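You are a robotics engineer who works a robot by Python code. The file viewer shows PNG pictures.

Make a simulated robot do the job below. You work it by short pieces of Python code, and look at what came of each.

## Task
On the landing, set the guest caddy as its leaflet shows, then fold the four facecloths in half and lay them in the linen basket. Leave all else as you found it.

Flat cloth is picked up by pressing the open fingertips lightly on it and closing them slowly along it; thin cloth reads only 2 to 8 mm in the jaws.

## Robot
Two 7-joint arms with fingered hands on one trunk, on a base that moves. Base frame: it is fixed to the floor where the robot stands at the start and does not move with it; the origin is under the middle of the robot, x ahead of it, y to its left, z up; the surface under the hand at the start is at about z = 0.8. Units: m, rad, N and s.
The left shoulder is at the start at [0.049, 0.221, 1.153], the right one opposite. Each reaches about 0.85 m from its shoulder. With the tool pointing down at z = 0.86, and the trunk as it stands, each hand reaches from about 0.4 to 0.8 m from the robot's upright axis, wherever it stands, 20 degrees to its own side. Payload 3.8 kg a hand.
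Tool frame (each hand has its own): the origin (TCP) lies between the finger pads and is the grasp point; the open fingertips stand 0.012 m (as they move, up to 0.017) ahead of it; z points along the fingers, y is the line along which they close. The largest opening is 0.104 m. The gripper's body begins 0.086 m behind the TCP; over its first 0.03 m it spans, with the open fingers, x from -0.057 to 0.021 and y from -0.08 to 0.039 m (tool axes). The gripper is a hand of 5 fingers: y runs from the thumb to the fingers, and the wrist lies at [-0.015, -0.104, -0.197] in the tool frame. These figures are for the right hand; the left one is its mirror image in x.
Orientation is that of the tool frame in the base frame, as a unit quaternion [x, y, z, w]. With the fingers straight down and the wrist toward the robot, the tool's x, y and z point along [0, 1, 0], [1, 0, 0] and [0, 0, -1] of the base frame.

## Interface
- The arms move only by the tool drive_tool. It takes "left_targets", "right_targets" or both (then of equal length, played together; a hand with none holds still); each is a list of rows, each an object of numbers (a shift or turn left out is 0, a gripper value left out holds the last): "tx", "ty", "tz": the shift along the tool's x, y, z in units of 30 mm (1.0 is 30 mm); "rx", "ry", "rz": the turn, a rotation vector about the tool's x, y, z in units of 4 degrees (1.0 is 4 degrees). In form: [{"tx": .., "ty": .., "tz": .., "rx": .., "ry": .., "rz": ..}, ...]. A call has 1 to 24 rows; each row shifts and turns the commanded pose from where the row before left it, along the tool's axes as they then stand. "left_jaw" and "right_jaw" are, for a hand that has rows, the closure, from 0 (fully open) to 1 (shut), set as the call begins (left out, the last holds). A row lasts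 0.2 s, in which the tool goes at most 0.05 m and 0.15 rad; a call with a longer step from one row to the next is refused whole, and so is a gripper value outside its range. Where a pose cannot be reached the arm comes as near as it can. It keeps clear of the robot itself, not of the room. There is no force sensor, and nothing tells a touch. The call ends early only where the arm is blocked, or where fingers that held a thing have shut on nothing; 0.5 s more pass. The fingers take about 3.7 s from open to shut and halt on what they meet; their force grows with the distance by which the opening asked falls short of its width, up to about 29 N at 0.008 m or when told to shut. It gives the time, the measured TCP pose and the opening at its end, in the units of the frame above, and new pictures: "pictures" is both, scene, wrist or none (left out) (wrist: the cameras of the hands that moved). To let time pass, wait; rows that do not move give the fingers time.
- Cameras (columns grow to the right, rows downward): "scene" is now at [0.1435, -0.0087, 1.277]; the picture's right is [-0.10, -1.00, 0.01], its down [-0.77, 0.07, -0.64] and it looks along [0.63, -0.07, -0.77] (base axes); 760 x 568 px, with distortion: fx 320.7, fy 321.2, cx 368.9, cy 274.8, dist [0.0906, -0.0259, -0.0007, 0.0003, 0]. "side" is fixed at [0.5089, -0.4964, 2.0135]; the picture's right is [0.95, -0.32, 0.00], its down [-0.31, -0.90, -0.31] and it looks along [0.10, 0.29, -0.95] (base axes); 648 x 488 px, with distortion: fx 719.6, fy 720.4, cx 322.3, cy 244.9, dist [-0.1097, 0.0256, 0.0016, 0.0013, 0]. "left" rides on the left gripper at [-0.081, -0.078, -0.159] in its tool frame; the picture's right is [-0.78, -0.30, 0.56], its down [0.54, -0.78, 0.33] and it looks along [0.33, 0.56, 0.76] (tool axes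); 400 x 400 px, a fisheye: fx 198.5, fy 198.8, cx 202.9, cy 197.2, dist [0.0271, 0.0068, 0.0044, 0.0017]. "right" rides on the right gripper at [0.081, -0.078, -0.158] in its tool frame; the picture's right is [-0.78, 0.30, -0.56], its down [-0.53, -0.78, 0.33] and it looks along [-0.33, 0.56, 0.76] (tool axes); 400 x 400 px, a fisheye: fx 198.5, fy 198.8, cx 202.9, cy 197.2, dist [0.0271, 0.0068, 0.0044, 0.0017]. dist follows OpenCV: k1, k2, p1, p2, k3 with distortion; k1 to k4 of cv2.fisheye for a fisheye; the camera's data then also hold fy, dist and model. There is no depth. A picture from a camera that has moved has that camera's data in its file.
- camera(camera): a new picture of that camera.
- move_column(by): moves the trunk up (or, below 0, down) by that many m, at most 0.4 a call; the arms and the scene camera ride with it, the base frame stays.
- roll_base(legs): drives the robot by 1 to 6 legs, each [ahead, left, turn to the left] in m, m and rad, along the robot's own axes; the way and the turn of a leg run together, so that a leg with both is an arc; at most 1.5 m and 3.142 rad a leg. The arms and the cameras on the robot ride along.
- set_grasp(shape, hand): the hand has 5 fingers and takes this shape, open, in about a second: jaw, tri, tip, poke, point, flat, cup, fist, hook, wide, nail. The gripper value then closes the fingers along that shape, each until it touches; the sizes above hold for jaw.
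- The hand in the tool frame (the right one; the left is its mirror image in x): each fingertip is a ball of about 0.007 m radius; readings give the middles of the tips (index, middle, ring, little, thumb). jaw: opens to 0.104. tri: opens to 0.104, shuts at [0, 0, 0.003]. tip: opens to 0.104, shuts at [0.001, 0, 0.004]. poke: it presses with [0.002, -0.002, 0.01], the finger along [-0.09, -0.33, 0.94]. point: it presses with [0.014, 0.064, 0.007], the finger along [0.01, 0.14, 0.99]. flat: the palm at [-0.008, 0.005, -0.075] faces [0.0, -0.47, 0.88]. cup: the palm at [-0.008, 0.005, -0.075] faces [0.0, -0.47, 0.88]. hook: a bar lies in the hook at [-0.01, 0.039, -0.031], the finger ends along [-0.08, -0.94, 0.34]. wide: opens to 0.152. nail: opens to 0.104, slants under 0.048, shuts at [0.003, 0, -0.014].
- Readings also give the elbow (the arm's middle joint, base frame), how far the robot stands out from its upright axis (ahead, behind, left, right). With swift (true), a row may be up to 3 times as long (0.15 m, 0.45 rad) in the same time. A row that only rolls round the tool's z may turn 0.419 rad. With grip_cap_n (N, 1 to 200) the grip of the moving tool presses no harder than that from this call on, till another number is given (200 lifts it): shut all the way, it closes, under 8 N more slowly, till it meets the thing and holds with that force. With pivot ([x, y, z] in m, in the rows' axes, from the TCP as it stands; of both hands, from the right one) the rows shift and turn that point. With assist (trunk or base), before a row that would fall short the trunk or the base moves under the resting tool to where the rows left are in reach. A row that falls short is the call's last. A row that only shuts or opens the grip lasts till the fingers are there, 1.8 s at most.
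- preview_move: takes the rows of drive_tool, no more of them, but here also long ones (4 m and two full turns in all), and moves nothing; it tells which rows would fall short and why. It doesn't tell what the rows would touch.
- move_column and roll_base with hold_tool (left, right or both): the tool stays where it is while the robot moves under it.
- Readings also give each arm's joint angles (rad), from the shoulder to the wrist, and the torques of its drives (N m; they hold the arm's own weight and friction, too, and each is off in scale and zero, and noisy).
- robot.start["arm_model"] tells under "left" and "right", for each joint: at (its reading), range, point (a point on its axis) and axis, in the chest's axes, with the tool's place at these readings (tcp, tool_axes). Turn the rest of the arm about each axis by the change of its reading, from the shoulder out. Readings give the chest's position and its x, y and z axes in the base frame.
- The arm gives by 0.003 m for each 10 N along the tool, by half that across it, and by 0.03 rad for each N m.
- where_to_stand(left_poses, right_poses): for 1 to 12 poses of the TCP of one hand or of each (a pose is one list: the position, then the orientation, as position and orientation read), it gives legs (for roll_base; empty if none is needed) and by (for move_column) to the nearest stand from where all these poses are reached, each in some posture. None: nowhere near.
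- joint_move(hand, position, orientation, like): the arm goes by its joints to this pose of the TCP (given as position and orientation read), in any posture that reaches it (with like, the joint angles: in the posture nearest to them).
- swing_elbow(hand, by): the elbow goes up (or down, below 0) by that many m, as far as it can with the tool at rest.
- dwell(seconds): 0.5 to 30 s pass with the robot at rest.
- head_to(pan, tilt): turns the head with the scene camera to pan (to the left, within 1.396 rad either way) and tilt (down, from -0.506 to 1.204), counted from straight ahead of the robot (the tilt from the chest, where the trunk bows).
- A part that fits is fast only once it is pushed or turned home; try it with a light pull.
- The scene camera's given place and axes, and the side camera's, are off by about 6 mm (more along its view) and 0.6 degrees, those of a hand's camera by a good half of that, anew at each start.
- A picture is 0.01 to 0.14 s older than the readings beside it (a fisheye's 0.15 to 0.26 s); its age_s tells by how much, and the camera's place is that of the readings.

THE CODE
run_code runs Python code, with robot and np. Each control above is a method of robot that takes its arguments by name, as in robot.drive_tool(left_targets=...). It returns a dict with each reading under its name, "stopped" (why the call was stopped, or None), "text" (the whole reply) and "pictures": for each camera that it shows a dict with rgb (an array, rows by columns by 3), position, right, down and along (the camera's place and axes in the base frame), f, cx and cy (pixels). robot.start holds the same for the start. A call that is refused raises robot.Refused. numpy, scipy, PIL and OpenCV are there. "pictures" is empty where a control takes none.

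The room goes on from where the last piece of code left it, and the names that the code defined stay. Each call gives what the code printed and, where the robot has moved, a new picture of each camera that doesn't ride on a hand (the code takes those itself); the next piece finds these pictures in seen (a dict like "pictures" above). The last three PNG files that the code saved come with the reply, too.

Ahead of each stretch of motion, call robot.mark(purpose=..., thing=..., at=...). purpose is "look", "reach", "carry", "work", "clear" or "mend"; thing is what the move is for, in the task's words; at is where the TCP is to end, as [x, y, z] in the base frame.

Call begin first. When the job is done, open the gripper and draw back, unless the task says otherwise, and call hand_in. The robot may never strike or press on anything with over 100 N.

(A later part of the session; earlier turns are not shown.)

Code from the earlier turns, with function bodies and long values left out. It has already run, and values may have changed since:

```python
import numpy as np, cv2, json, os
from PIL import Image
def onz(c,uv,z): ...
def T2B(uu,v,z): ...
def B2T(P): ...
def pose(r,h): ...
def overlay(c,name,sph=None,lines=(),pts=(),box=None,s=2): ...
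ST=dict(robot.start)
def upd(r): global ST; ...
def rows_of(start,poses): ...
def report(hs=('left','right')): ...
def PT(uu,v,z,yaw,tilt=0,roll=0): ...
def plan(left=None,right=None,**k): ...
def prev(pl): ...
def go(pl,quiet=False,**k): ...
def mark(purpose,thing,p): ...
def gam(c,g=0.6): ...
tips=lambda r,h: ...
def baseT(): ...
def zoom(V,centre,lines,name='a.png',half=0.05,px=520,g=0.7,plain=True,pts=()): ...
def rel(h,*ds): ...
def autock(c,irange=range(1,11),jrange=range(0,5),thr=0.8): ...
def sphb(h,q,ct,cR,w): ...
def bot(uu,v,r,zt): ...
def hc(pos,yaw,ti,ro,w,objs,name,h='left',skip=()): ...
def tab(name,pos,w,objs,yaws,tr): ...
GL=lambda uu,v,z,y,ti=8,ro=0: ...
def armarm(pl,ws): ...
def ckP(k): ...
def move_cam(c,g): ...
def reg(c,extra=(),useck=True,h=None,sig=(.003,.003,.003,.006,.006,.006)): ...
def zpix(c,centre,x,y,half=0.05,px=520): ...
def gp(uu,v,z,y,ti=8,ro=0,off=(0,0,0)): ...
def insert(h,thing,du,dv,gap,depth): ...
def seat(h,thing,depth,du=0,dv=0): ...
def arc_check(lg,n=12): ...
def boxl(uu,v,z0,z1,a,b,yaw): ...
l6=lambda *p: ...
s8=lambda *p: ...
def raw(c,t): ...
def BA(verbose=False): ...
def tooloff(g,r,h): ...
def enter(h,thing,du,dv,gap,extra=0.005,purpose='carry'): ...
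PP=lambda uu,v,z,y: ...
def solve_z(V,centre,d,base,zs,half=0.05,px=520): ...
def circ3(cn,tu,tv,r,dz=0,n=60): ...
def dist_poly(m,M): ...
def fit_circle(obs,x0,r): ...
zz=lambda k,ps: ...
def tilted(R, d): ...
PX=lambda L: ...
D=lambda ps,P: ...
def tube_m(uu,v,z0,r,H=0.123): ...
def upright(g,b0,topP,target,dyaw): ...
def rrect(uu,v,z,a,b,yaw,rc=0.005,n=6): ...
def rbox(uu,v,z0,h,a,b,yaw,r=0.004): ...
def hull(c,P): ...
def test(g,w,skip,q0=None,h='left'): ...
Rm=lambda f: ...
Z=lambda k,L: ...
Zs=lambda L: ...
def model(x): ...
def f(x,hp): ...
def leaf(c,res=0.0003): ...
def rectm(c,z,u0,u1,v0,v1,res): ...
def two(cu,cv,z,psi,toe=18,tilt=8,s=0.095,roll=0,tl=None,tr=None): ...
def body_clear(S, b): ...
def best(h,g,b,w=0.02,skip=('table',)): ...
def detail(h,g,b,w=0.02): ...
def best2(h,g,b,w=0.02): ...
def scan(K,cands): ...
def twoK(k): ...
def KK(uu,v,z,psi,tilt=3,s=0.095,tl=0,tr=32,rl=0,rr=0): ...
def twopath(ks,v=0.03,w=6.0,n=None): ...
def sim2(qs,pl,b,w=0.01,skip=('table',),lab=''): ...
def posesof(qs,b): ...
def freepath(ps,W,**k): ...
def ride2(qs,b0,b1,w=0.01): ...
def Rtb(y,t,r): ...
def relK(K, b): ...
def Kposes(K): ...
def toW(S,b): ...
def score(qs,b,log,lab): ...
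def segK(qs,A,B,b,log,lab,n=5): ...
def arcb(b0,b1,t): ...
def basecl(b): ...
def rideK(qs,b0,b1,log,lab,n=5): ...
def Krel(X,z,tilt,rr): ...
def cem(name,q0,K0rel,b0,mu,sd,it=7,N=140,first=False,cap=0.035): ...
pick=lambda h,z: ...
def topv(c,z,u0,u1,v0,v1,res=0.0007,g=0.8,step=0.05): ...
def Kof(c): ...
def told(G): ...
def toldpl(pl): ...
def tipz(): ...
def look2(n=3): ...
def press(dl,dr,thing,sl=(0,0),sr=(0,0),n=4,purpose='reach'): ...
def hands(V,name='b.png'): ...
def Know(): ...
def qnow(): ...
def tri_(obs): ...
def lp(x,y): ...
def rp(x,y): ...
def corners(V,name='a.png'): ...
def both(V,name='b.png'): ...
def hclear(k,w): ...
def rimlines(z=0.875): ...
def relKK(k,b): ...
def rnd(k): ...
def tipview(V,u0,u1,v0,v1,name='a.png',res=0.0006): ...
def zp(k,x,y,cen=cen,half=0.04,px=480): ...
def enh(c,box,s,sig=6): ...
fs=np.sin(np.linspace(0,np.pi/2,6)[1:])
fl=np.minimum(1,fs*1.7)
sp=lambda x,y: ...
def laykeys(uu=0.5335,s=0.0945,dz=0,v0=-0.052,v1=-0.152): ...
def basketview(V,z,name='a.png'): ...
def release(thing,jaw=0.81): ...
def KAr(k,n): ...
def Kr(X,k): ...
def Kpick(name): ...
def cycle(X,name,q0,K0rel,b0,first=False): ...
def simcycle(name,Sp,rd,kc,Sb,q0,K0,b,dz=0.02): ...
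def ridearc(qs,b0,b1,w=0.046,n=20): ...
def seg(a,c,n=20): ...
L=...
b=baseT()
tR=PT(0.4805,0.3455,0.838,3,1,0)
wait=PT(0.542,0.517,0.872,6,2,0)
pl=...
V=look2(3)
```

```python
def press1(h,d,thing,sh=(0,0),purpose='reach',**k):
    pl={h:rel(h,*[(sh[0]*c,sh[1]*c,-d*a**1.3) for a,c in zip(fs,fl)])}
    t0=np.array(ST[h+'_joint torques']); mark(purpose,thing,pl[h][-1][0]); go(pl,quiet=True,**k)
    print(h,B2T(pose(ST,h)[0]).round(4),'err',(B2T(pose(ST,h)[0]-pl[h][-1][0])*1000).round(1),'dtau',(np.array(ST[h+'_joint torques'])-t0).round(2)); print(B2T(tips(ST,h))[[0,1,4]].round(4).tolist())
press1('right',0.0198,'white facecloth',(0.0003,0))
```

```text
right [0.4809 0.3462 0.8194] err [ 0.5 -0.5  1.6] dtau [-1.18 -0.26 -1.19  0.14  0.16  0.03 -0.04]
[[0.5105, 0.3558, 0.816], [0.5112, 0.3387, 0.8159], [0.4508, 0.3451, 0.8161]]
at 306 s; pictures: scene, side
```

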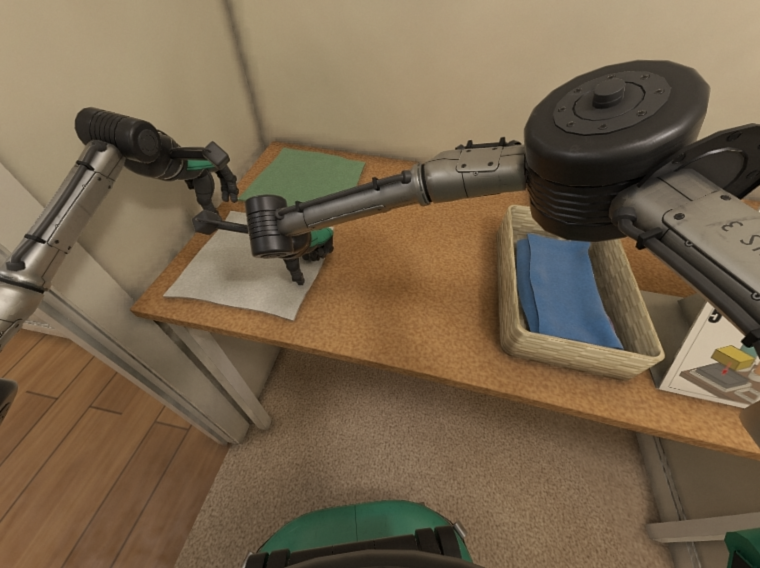

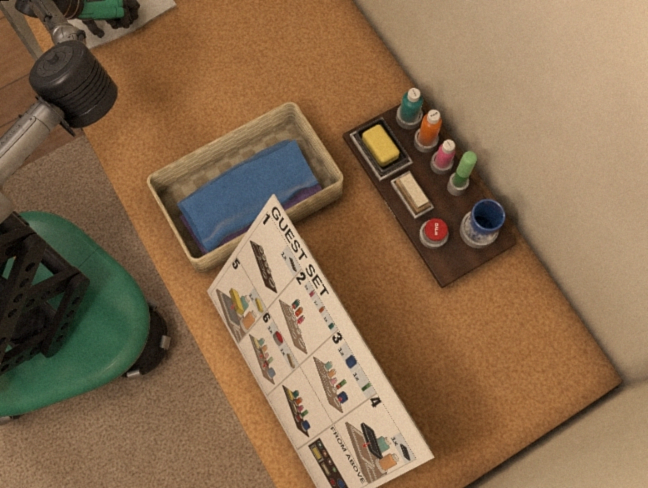

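```python
def pinch(h,thing,extra=0.0012,purpose='work'):
    mark(purpose,thing,pose(ST,h)[0])
    rows=rows_of(pose(ST,h),rel(h,(0,0,-extra)))+[{}]
    upd(robot.drive_tool(**{h+'_targets':rows,h+'_jaw':1.0},grip_cap_n=15)); report((h,)); print(ST[h+'_fingertips'])
pinch('right','white facecloth',0.0013)
V=look2(3); hands(V,'b.png'); tipview(V,0.33,0.65,0.29,0.60)
```

```text
right uvz [0.4811 0.3464 0.8193] yaw,tilt,roll [3.1 1.2 0.2] w 0.0327 q [1.744, 0.038, -2.028, 1.386, 0.988, -1.232, 1.862] elbow [0.363 0.025 1.15 ]
stopped None t 306.6 base [-0.0479, 0.1025, 0.543] chest [-0.0417, 0.107, 1.1575] [0.8477, 0.5131, -0.1348]
[[0.0097, 0.0212, 0.0051], [-0.0086, 0.023, 0.0036], [-0.0255, -0.0068, -0.0564], [-0.0352, -0.008, -0.062], [0.0006, -0.0281, 0.0025]]
at 308 s; pictures: scene, side, b.png, a.png
```

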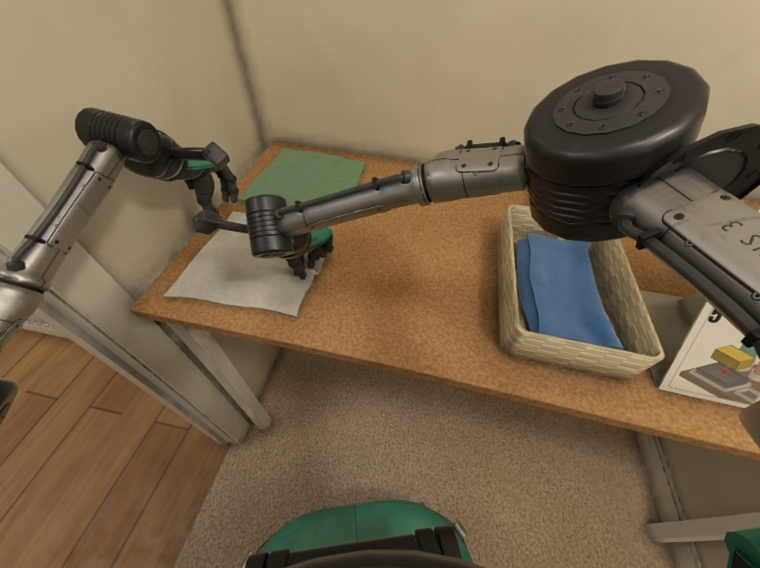

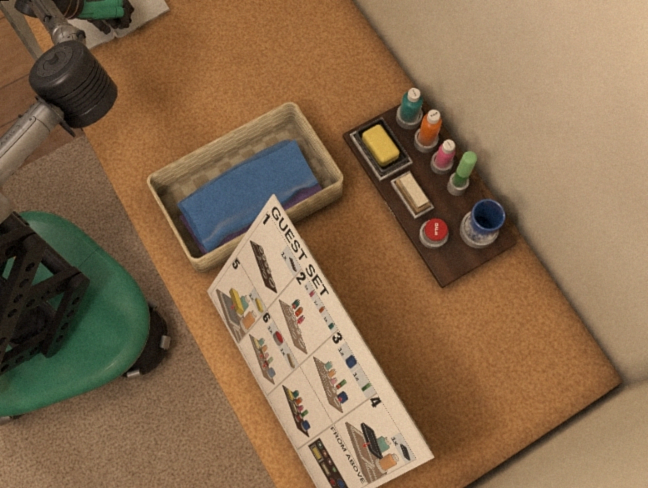

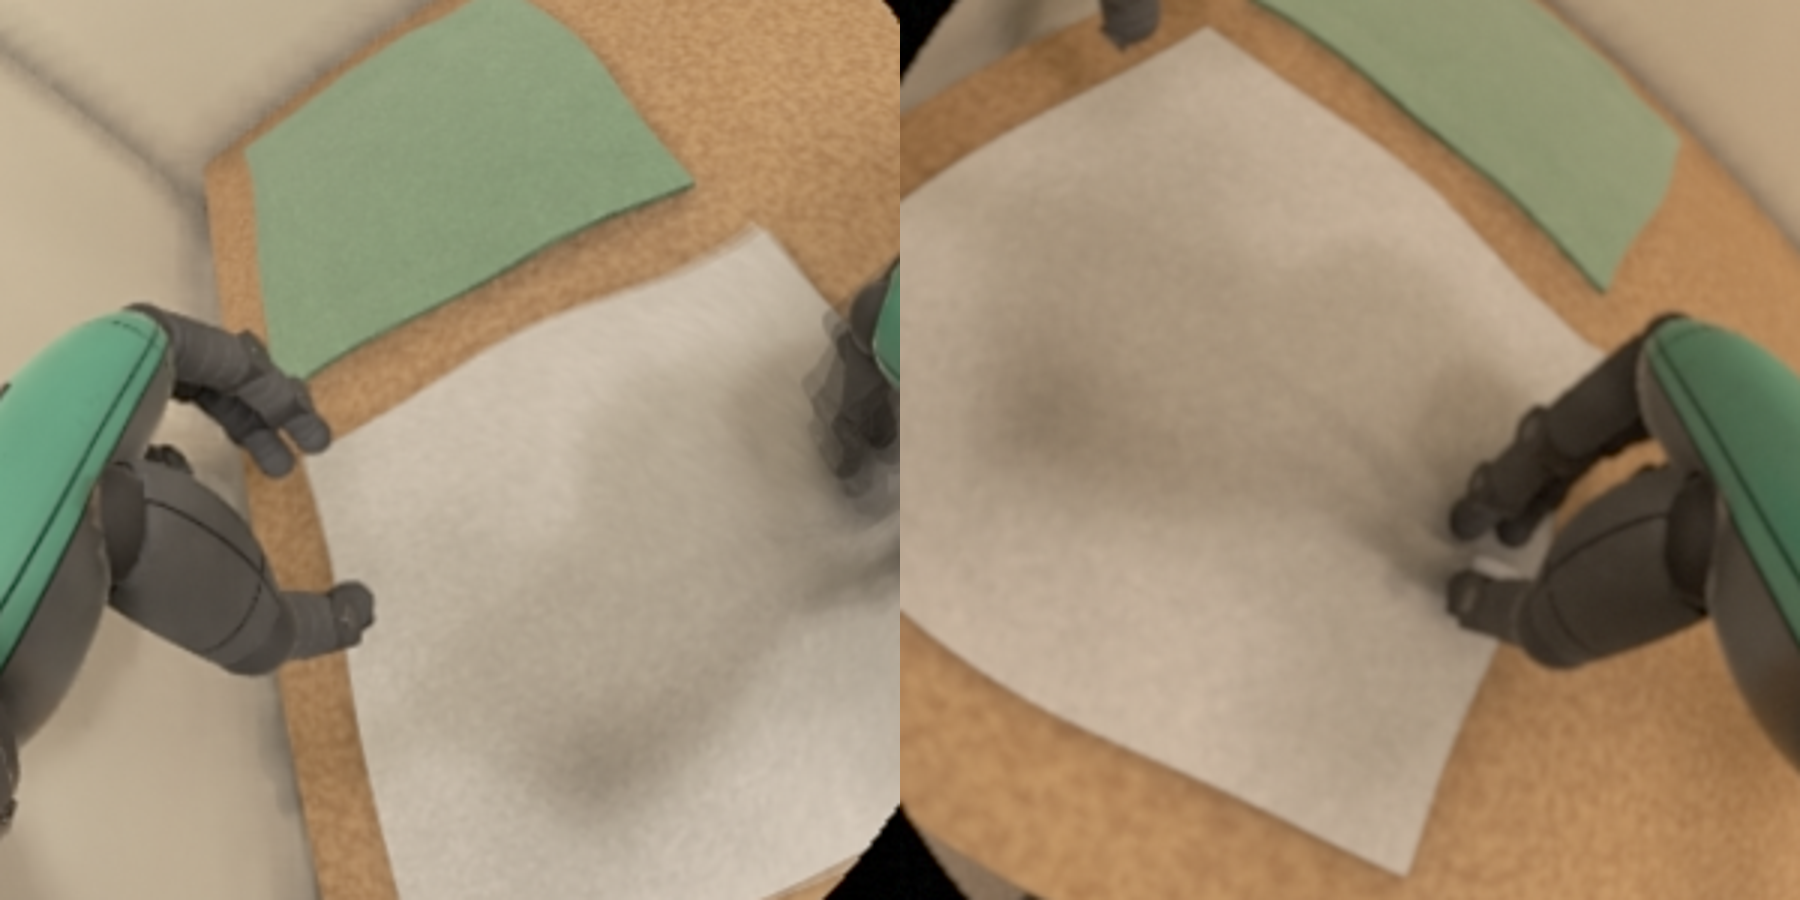

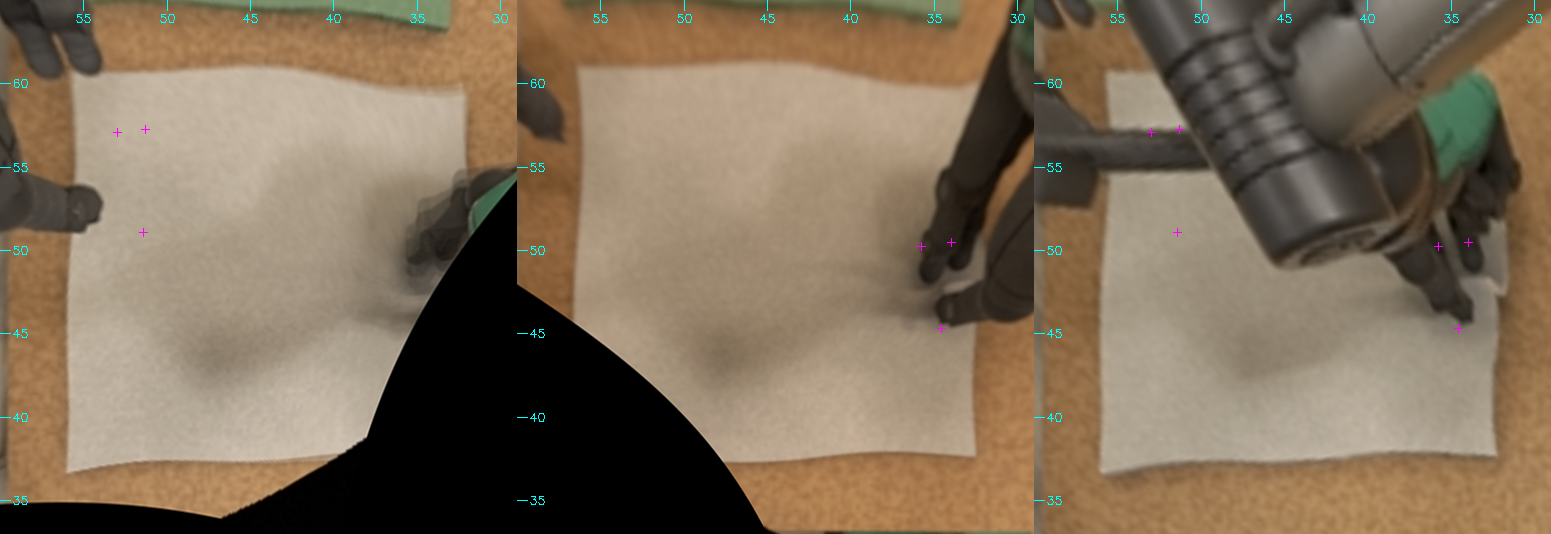

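```python
V=look2(3); hands(V,'b.png'); zoom({k:V[k] for k in ('right','scene')},T2B(0.475,0.343,0.812),[],name='a.png',half=0.04,px=560,g=0.9,plain=False)
```

```text
at 308 s; pictures: b.png, a.png
```

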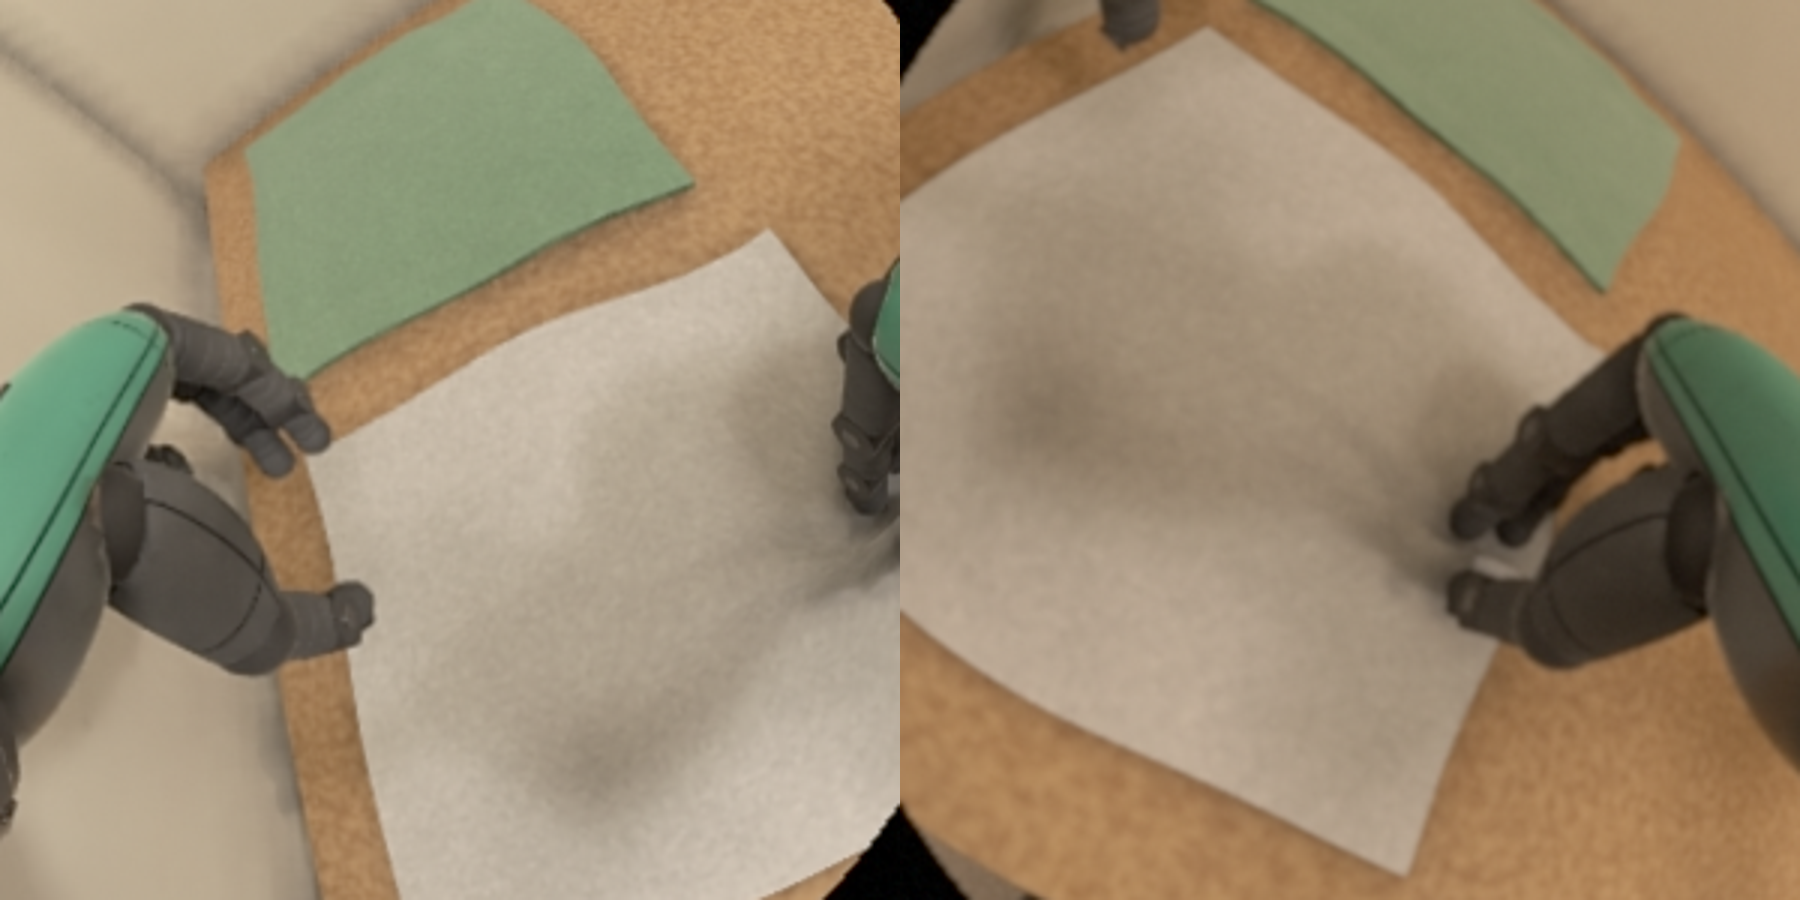

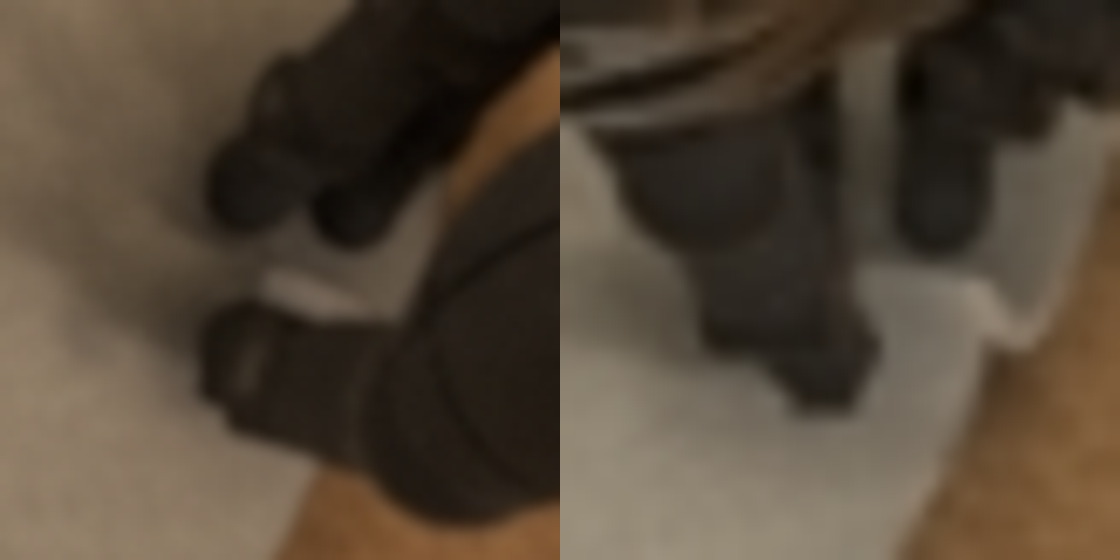

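```python
upd(robot.drive_tool(right_targets=[{}]*4,right_jaw=1.0,grip_cap_n=15)); report(('right',)); print(ST['right_fingertips'])
V=look2(3); hands(V,'b.png'); zoom({k:V[k] for k in ('right','scene')},T2B(0.475,0.343,0.812),[],name='a.png',half=0.04,px=560,g=0.9,plain=False)
```

```text
right uvz [0.48   0.3463 0.8193] yaw,tilt,roll [3.1 1.  0.2] w 0.0 q [1.744, 0.038, -2.026, 1.388, 0.99, -1.232, 1.862] elbow [0.363 0.025 1.15 ]
stopped None t 309.2 base [-0.0479, 0.1025, 0.543] chest [-0.0421, 0.1069, 1.1573] [0.8477, 0.5131, -0.1346]
[[0.0092, 0.0006, 0.0045], [-0.0093, 0.004, 0.0041], [-0.0254, -0.0055, -0.0636], [-0.0374, -0.0056, -0.0698], [0.0003, -0.0142, 0.0038]]
at 309 s; pictures: scene, side, b.png, a.png
```

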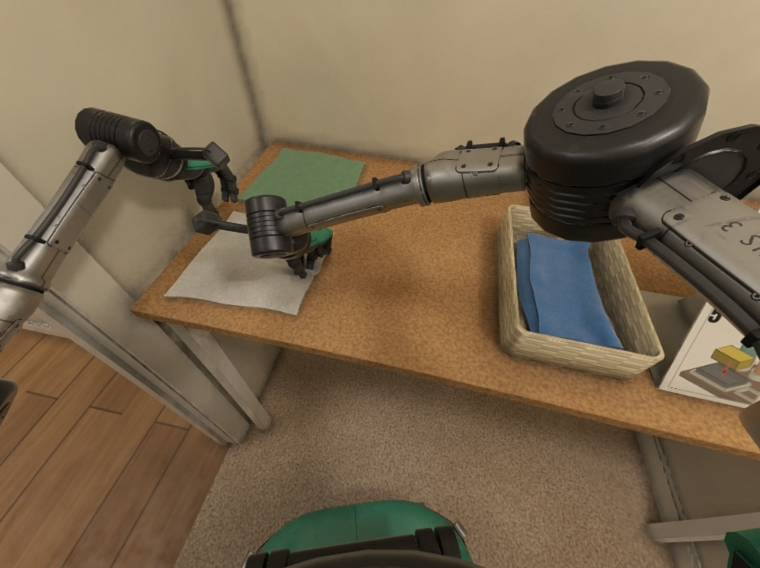

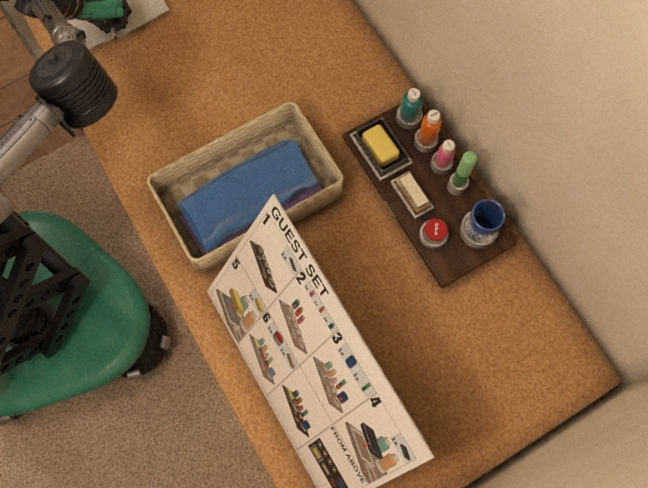

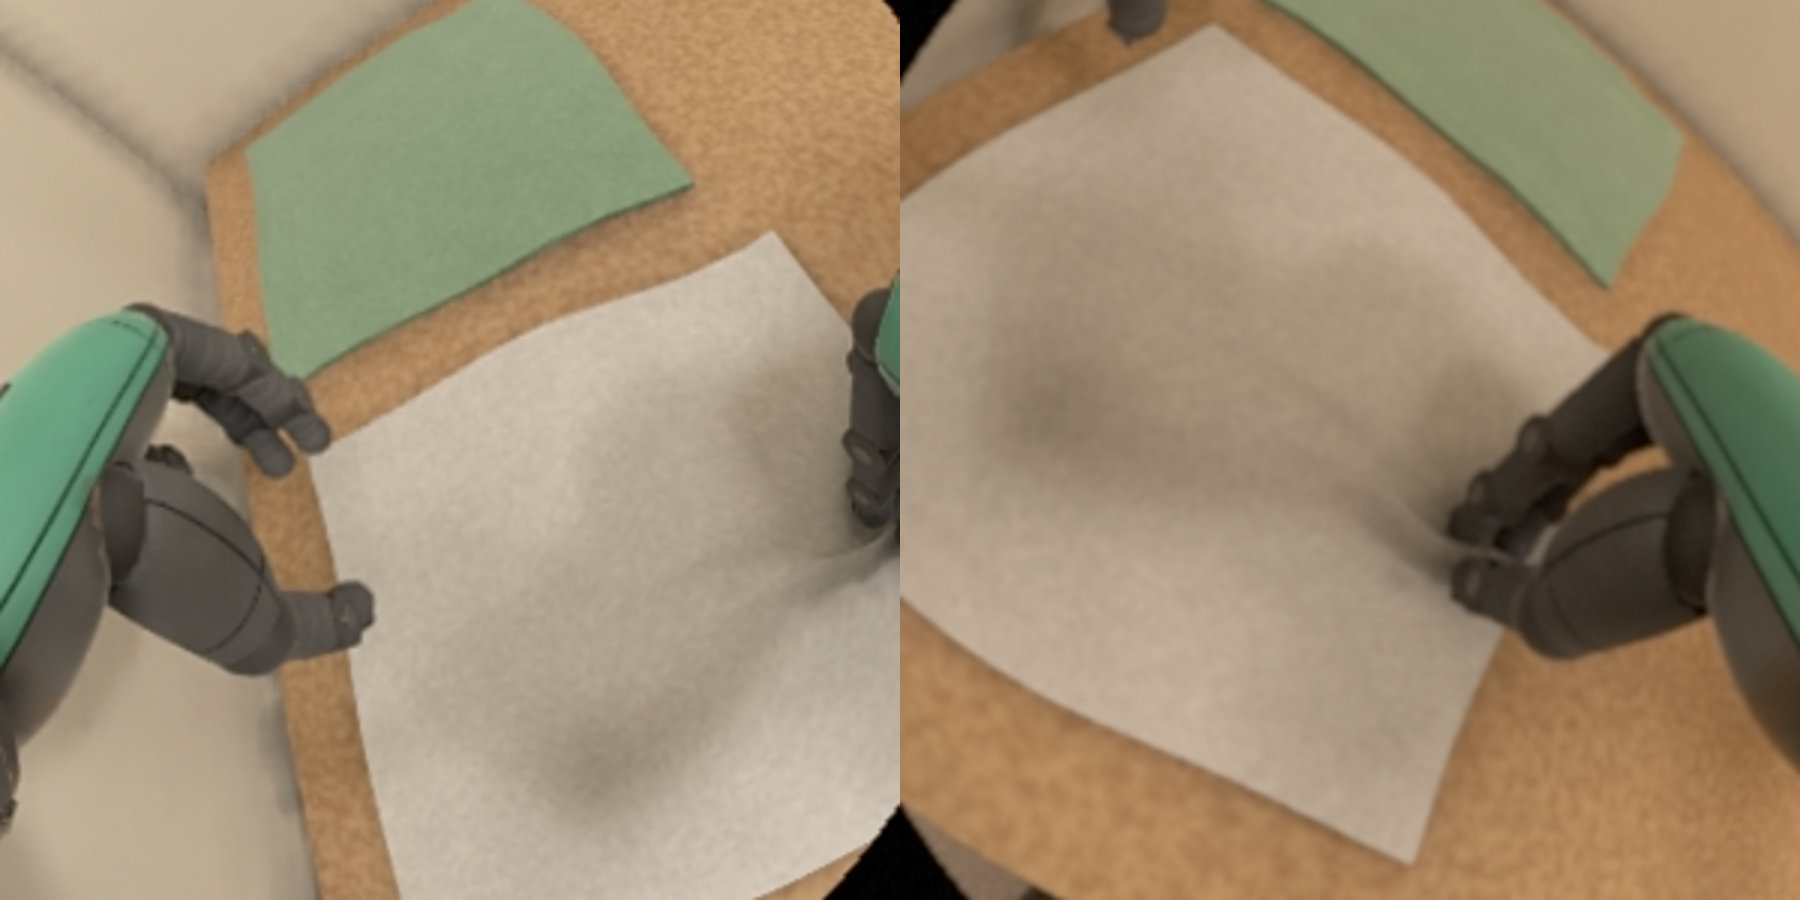

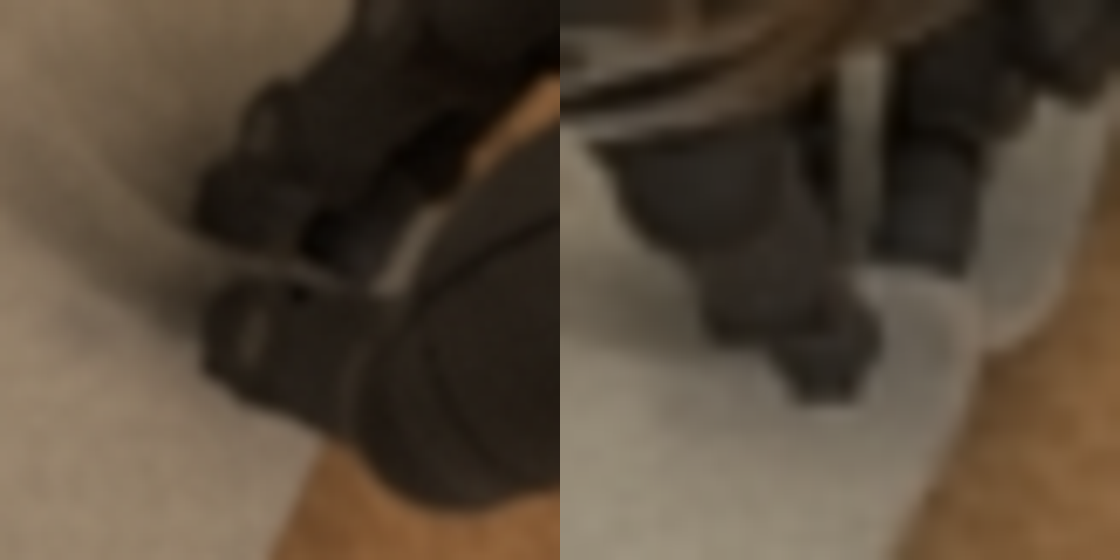

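```python
pR=B2T(pose(ST,'right')[0])
tL=PT(0.4775,0.527,0.832,4,1,0)
pl=plan(left=[PT(0.515,0.524,0.858,5,1.5,0),PT(0.484,0.527,0.842,4,1,0),tL],right=[PT(pR[0],pR[1],0.827,7,1,4.5),PT(pR[0],pR[1],0.833,12,1,9.5),PT(pR[0],pR[1],0.834,13,1,10.5)],n=8)
q1=sim2(qnow(),pl,b,w=0.046)
```

```text
n 8 arm-arm 0.012
    l (0.0081, 'wallL', 41, 7) body 0.051 err 0.0000 lim (0.79, 6) q2max 0.63 [ 0.7   0.63 -0.46  1.59  0.69 -1.18  0.15] elb [0.05 0.54 0.96] reach 0.48
    r (0.1553, 'wallL', 37, 0) body 0.024 err 0.0000 lim (0.45, 2) q2max 0.22 [ 1.77  0.22 -2.02  1.58  0.87 -1.01  1.87] elb [ 0.38 -0.03  1.16] reach 0.48
at 309 s; pictures: none, as the robot has not moved
```

```python
Image.fromarray(overlay(gam(V['scene'],0.7),None,box=(180,380,300,470),s=9)).save('a.png')
for p in [(570,1065),(600,1025),(535,1062),(640,930),(675,840)]: print(p,B2T(onz(V['scene'],(p[0]/2.4,p[1]/2.4),0.0)).round(3))
for p in [(645,1020),(625,1030)]: print('leg',B2T(onz(V['scene'],(p[0]/2.4,p[1]/2.4),0.0)).round(3))
```

```text
(570, 1065) [0.297 0.633 0.   ]
(600, 1025) [0.354 0.616 0.   ]
(535, 1062) [0.29  0.684 0.   ]
(640, 930) [0.499 0.619 0.   ]
(675, 840) [0.66  0.626 0.   ]
leg [0.374 0.553 0.   ]
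leg [0.355 0.576 0.   ]
at 309 s; pictures: a.png
```

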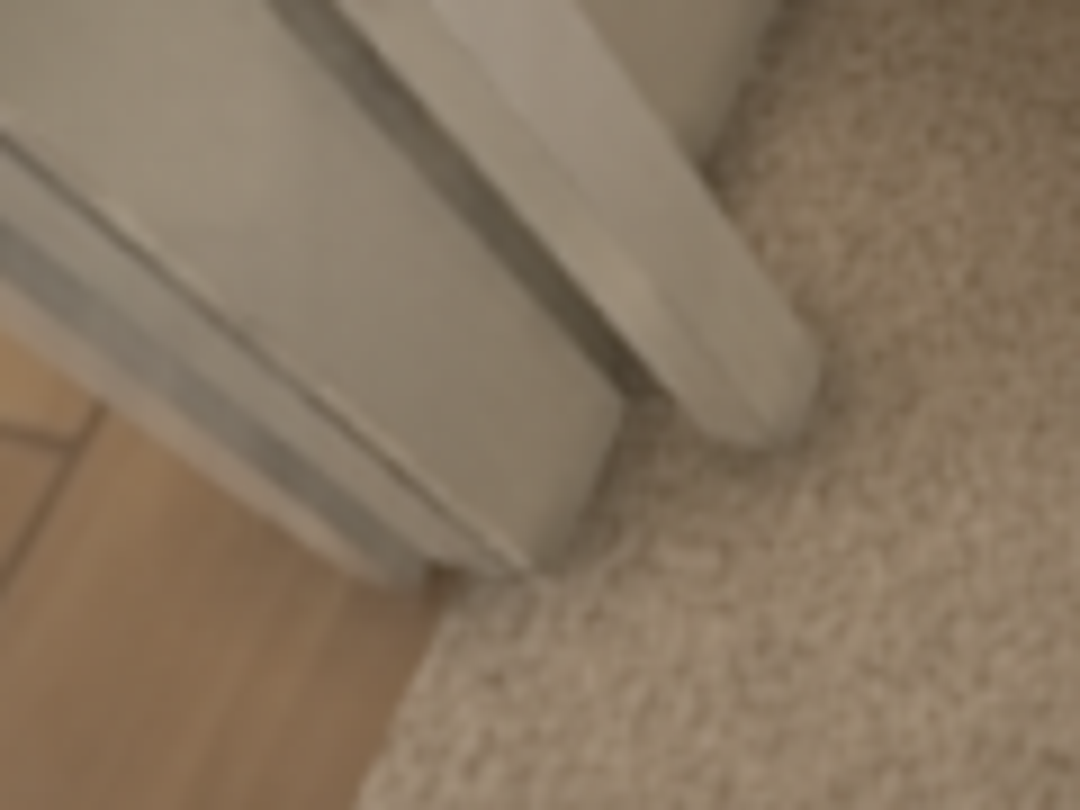

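```python
pl=plan(left=[PT(0.520,0.524,0.860,5,1.5,0),PT(0.485,0.527,0.842,4,1,0),tL],right=[PT(pR[0],pR[1],0.827,7,1,5.5),PT(pR[0],pR[1],0.833,13,1,11),PT(pR[0],pR[1],0.834,14,1,12)],n=8)
q1=sim2(qnow(),pl,b,w=0.046)
mark('reach','white facecloth',tL[0]); go(pl); tipz()
V=look2(3); hands(V,'b.png'); tipview(V,0.33,0.65,0.29,0.60)
```

```text
n 8 arm-arm 0.016
    l (0.0081, 'wallL', 41, 7) body 0.051 err 0.0000 lim (0.79, 6) q2max 0.63 [ 0.7   0.63 -0.46  1.59  0.69 -1.18  0.15] elb [0.05 0.54 0.96] reach 0.48
    r (0.1557, 'wallL', 37, 0) body 0.024 err 0.0000 lim (0.45, 2) q2max 0.24 [ 1.77  0.24 -2.02  1.6   0.85 -0.97  1.88] elb [ 0.38 -0.03  1.16] reach 0.48
left uvz [0.4778 0.5275 0.8317] yaw,tilt,roll [ 4.2  0.7 -0.2] w 0.0455 q [0.712, 0.614, -0.463, 1.573, 0.691, -1.194, 0.145] elbow [0.048 0.536 0.959]
right uvz [0.4798 0.3464 0.8313] yaw,tilt,roll [14.1  1.1 11.8] w 0.0 q [1.777, 0.239, -2.03, 1.587, 0.855, -0.963, 1.878] elbow [ 0.38  -0.032  1.158]
stopped None t 311.3 base [-0.0479, 0.1025, 0.543] chest [-0.0413, 0.1077, 1.1562] [0.8475, 0.513, -0.1365]
left [[0.5084, 0.5219, 0.828], [0.5071, 0.5387, 0.8286], [0.4464, 0.5247, 0.8283]] [13.29, 4.44, 5.38, 4.92, 0.02, 0.67, 0.08]
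right [[0.4781, 0.3562, 0.8288], [0.485, 0.3397, 0.8272], [0.4665, 0.3443, 0.8269]] [12.79, -0.05, 9.99, -1.09, -0.66, 0.01, 0.01]
at 311 s; pictures: scene, side, b.png, a.png
```

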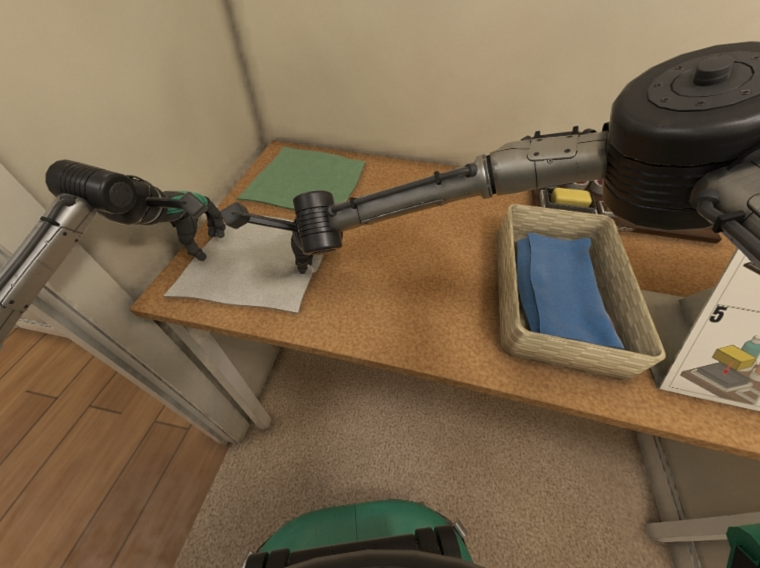

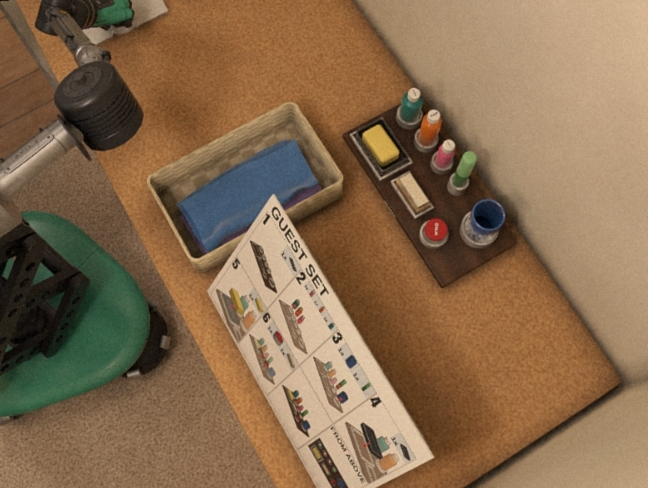

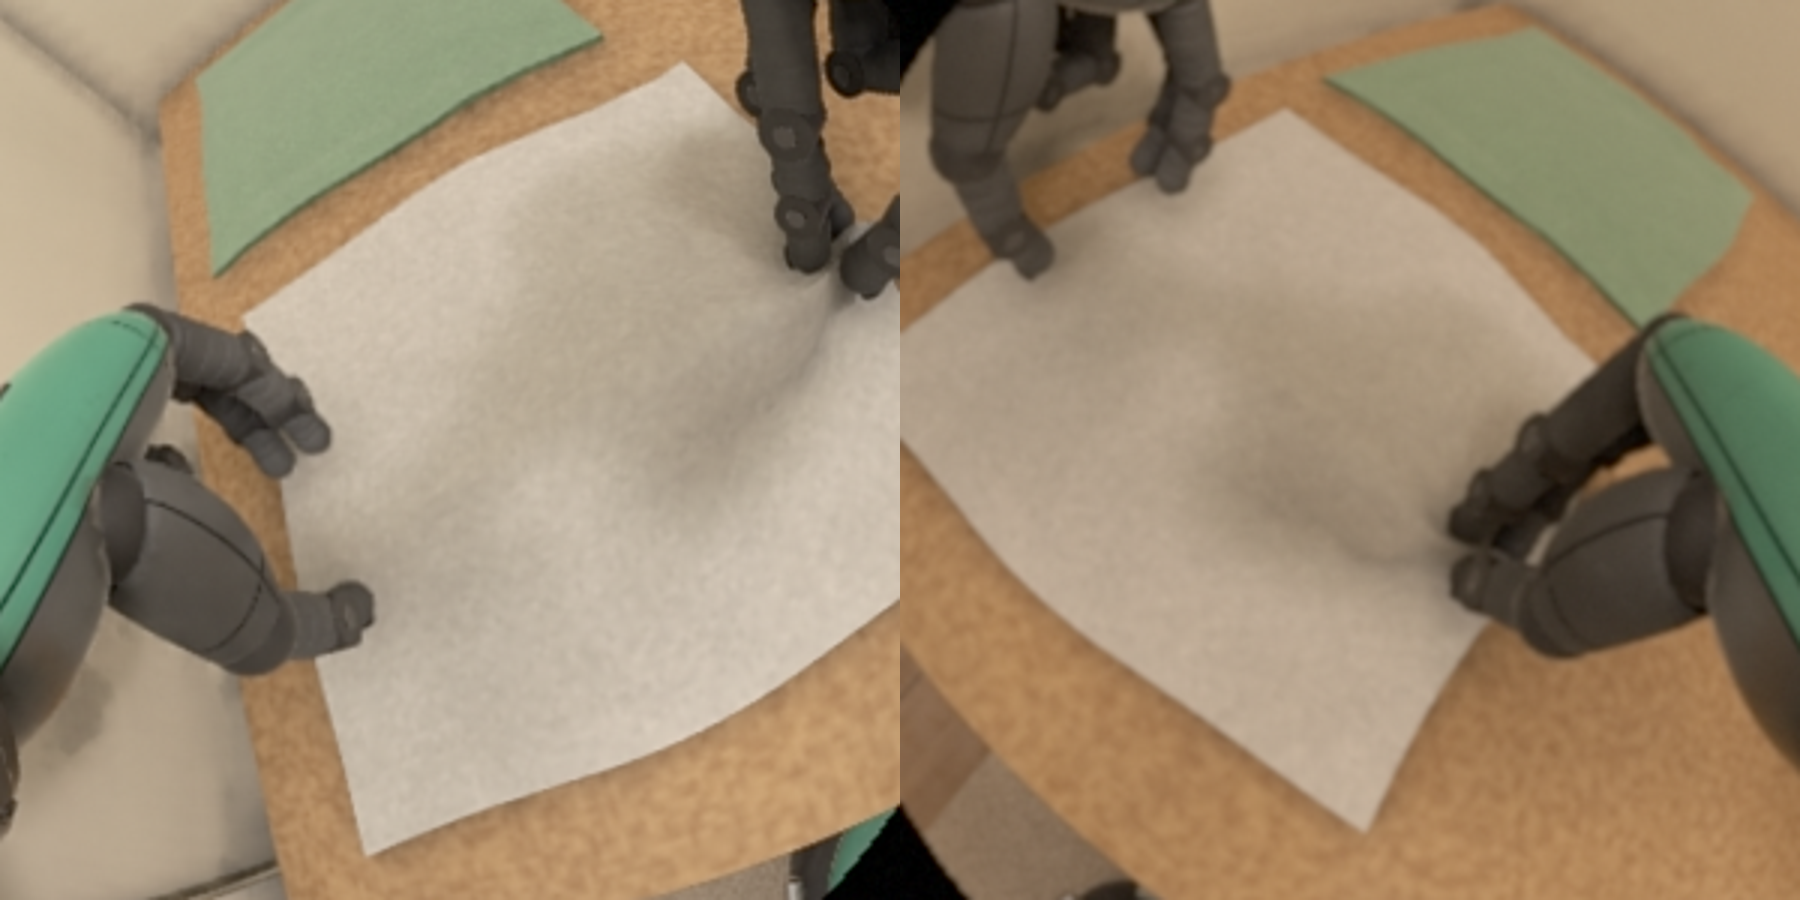

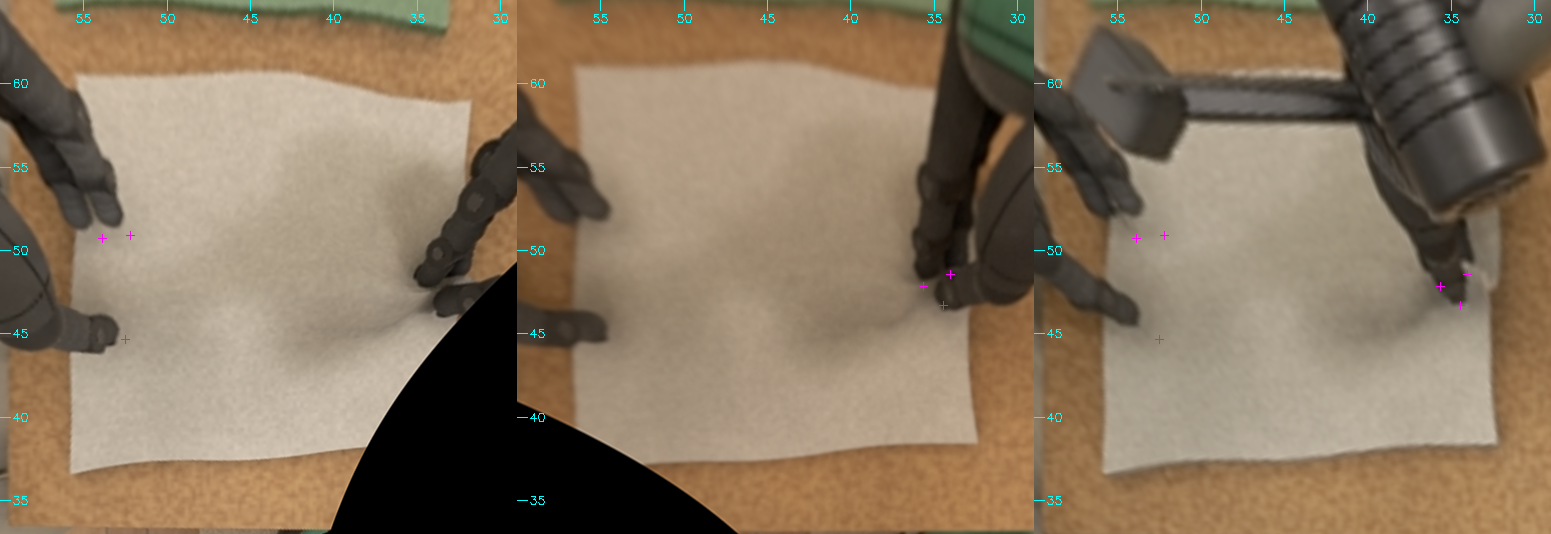

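```python
press1('left',0.0207,'white facecloth',(0.0,0))
```

```text
left [0.478  0.5269 0.8127] err [ 0.2 -0.6  1.7] dtau [-2.17 -0.3  -1.33 -1.37 -0.21 -0.09 -0.09]
[[0.5086, 0.5214, 0.8091], [0.5075, 0.5385, 0.8099], [0.4466, 0.5242, 0.8092]]
at 313 s; pictures: scene, side
```

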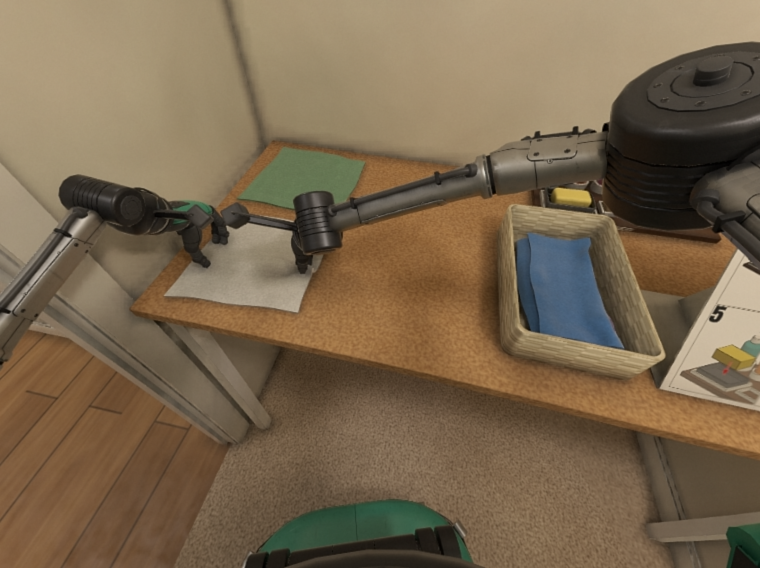

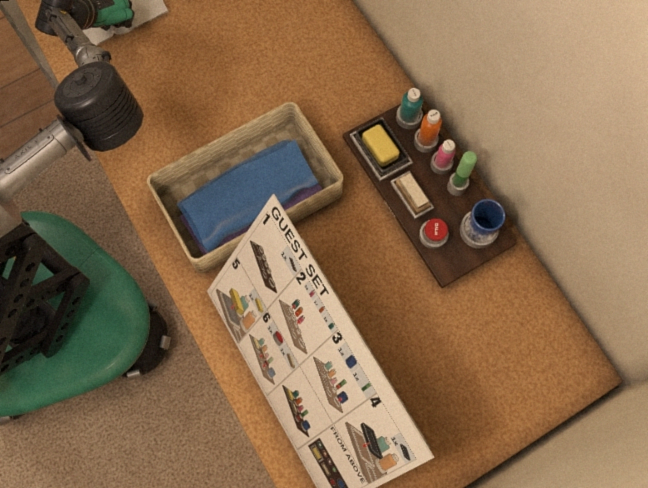

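```python
def pinch(h,thing,extra=0.0012,purpose='work',n=12):
    mark(purpose,thing,pose(ST,h)[0])
    rows=rows_of(pose(ST,h),rel(h,(0,0,-extra)))+[{}]*n
    upd(robot.drive_tool(**{h+'_targets':rows,h+'_jaw':1.0},grip_cap_n=15)); report((h,)); print(ST[h+'_fingertips'])
pinch('left','white facecloth',0.0007)
V=look2(3); hands(V,'b.png'); tipview(V,0.33,0.65,0.29,0.60)
```

```text
left uvz [0.4784 0.5261 0.8128] yaw,tilt,roll [ 4.2  0.9 -0.2] w 0.0 q [0.689, 0.604, -0.471, 1.545, 0.675, -1.148, 0.138] elbow [0.046 0.531 0.954]
stopped None t 317.7 base [-0.0479, 0.1025, 0.543] chest [-0.0413, 0.1069, 1.1564] [0.8475, 0.5131, -0.1359]
[[-0.0098, 0.0022, 0.0038], [0.0092, 0.0052, 0.002], [0.0252, -0.0043, -0.0656], [0.0367, -0.0055, -0.0702], [0.0003, -0.0115, 0.0036]]
at 318 s; pictures: scene, side, b.png, a.png
```

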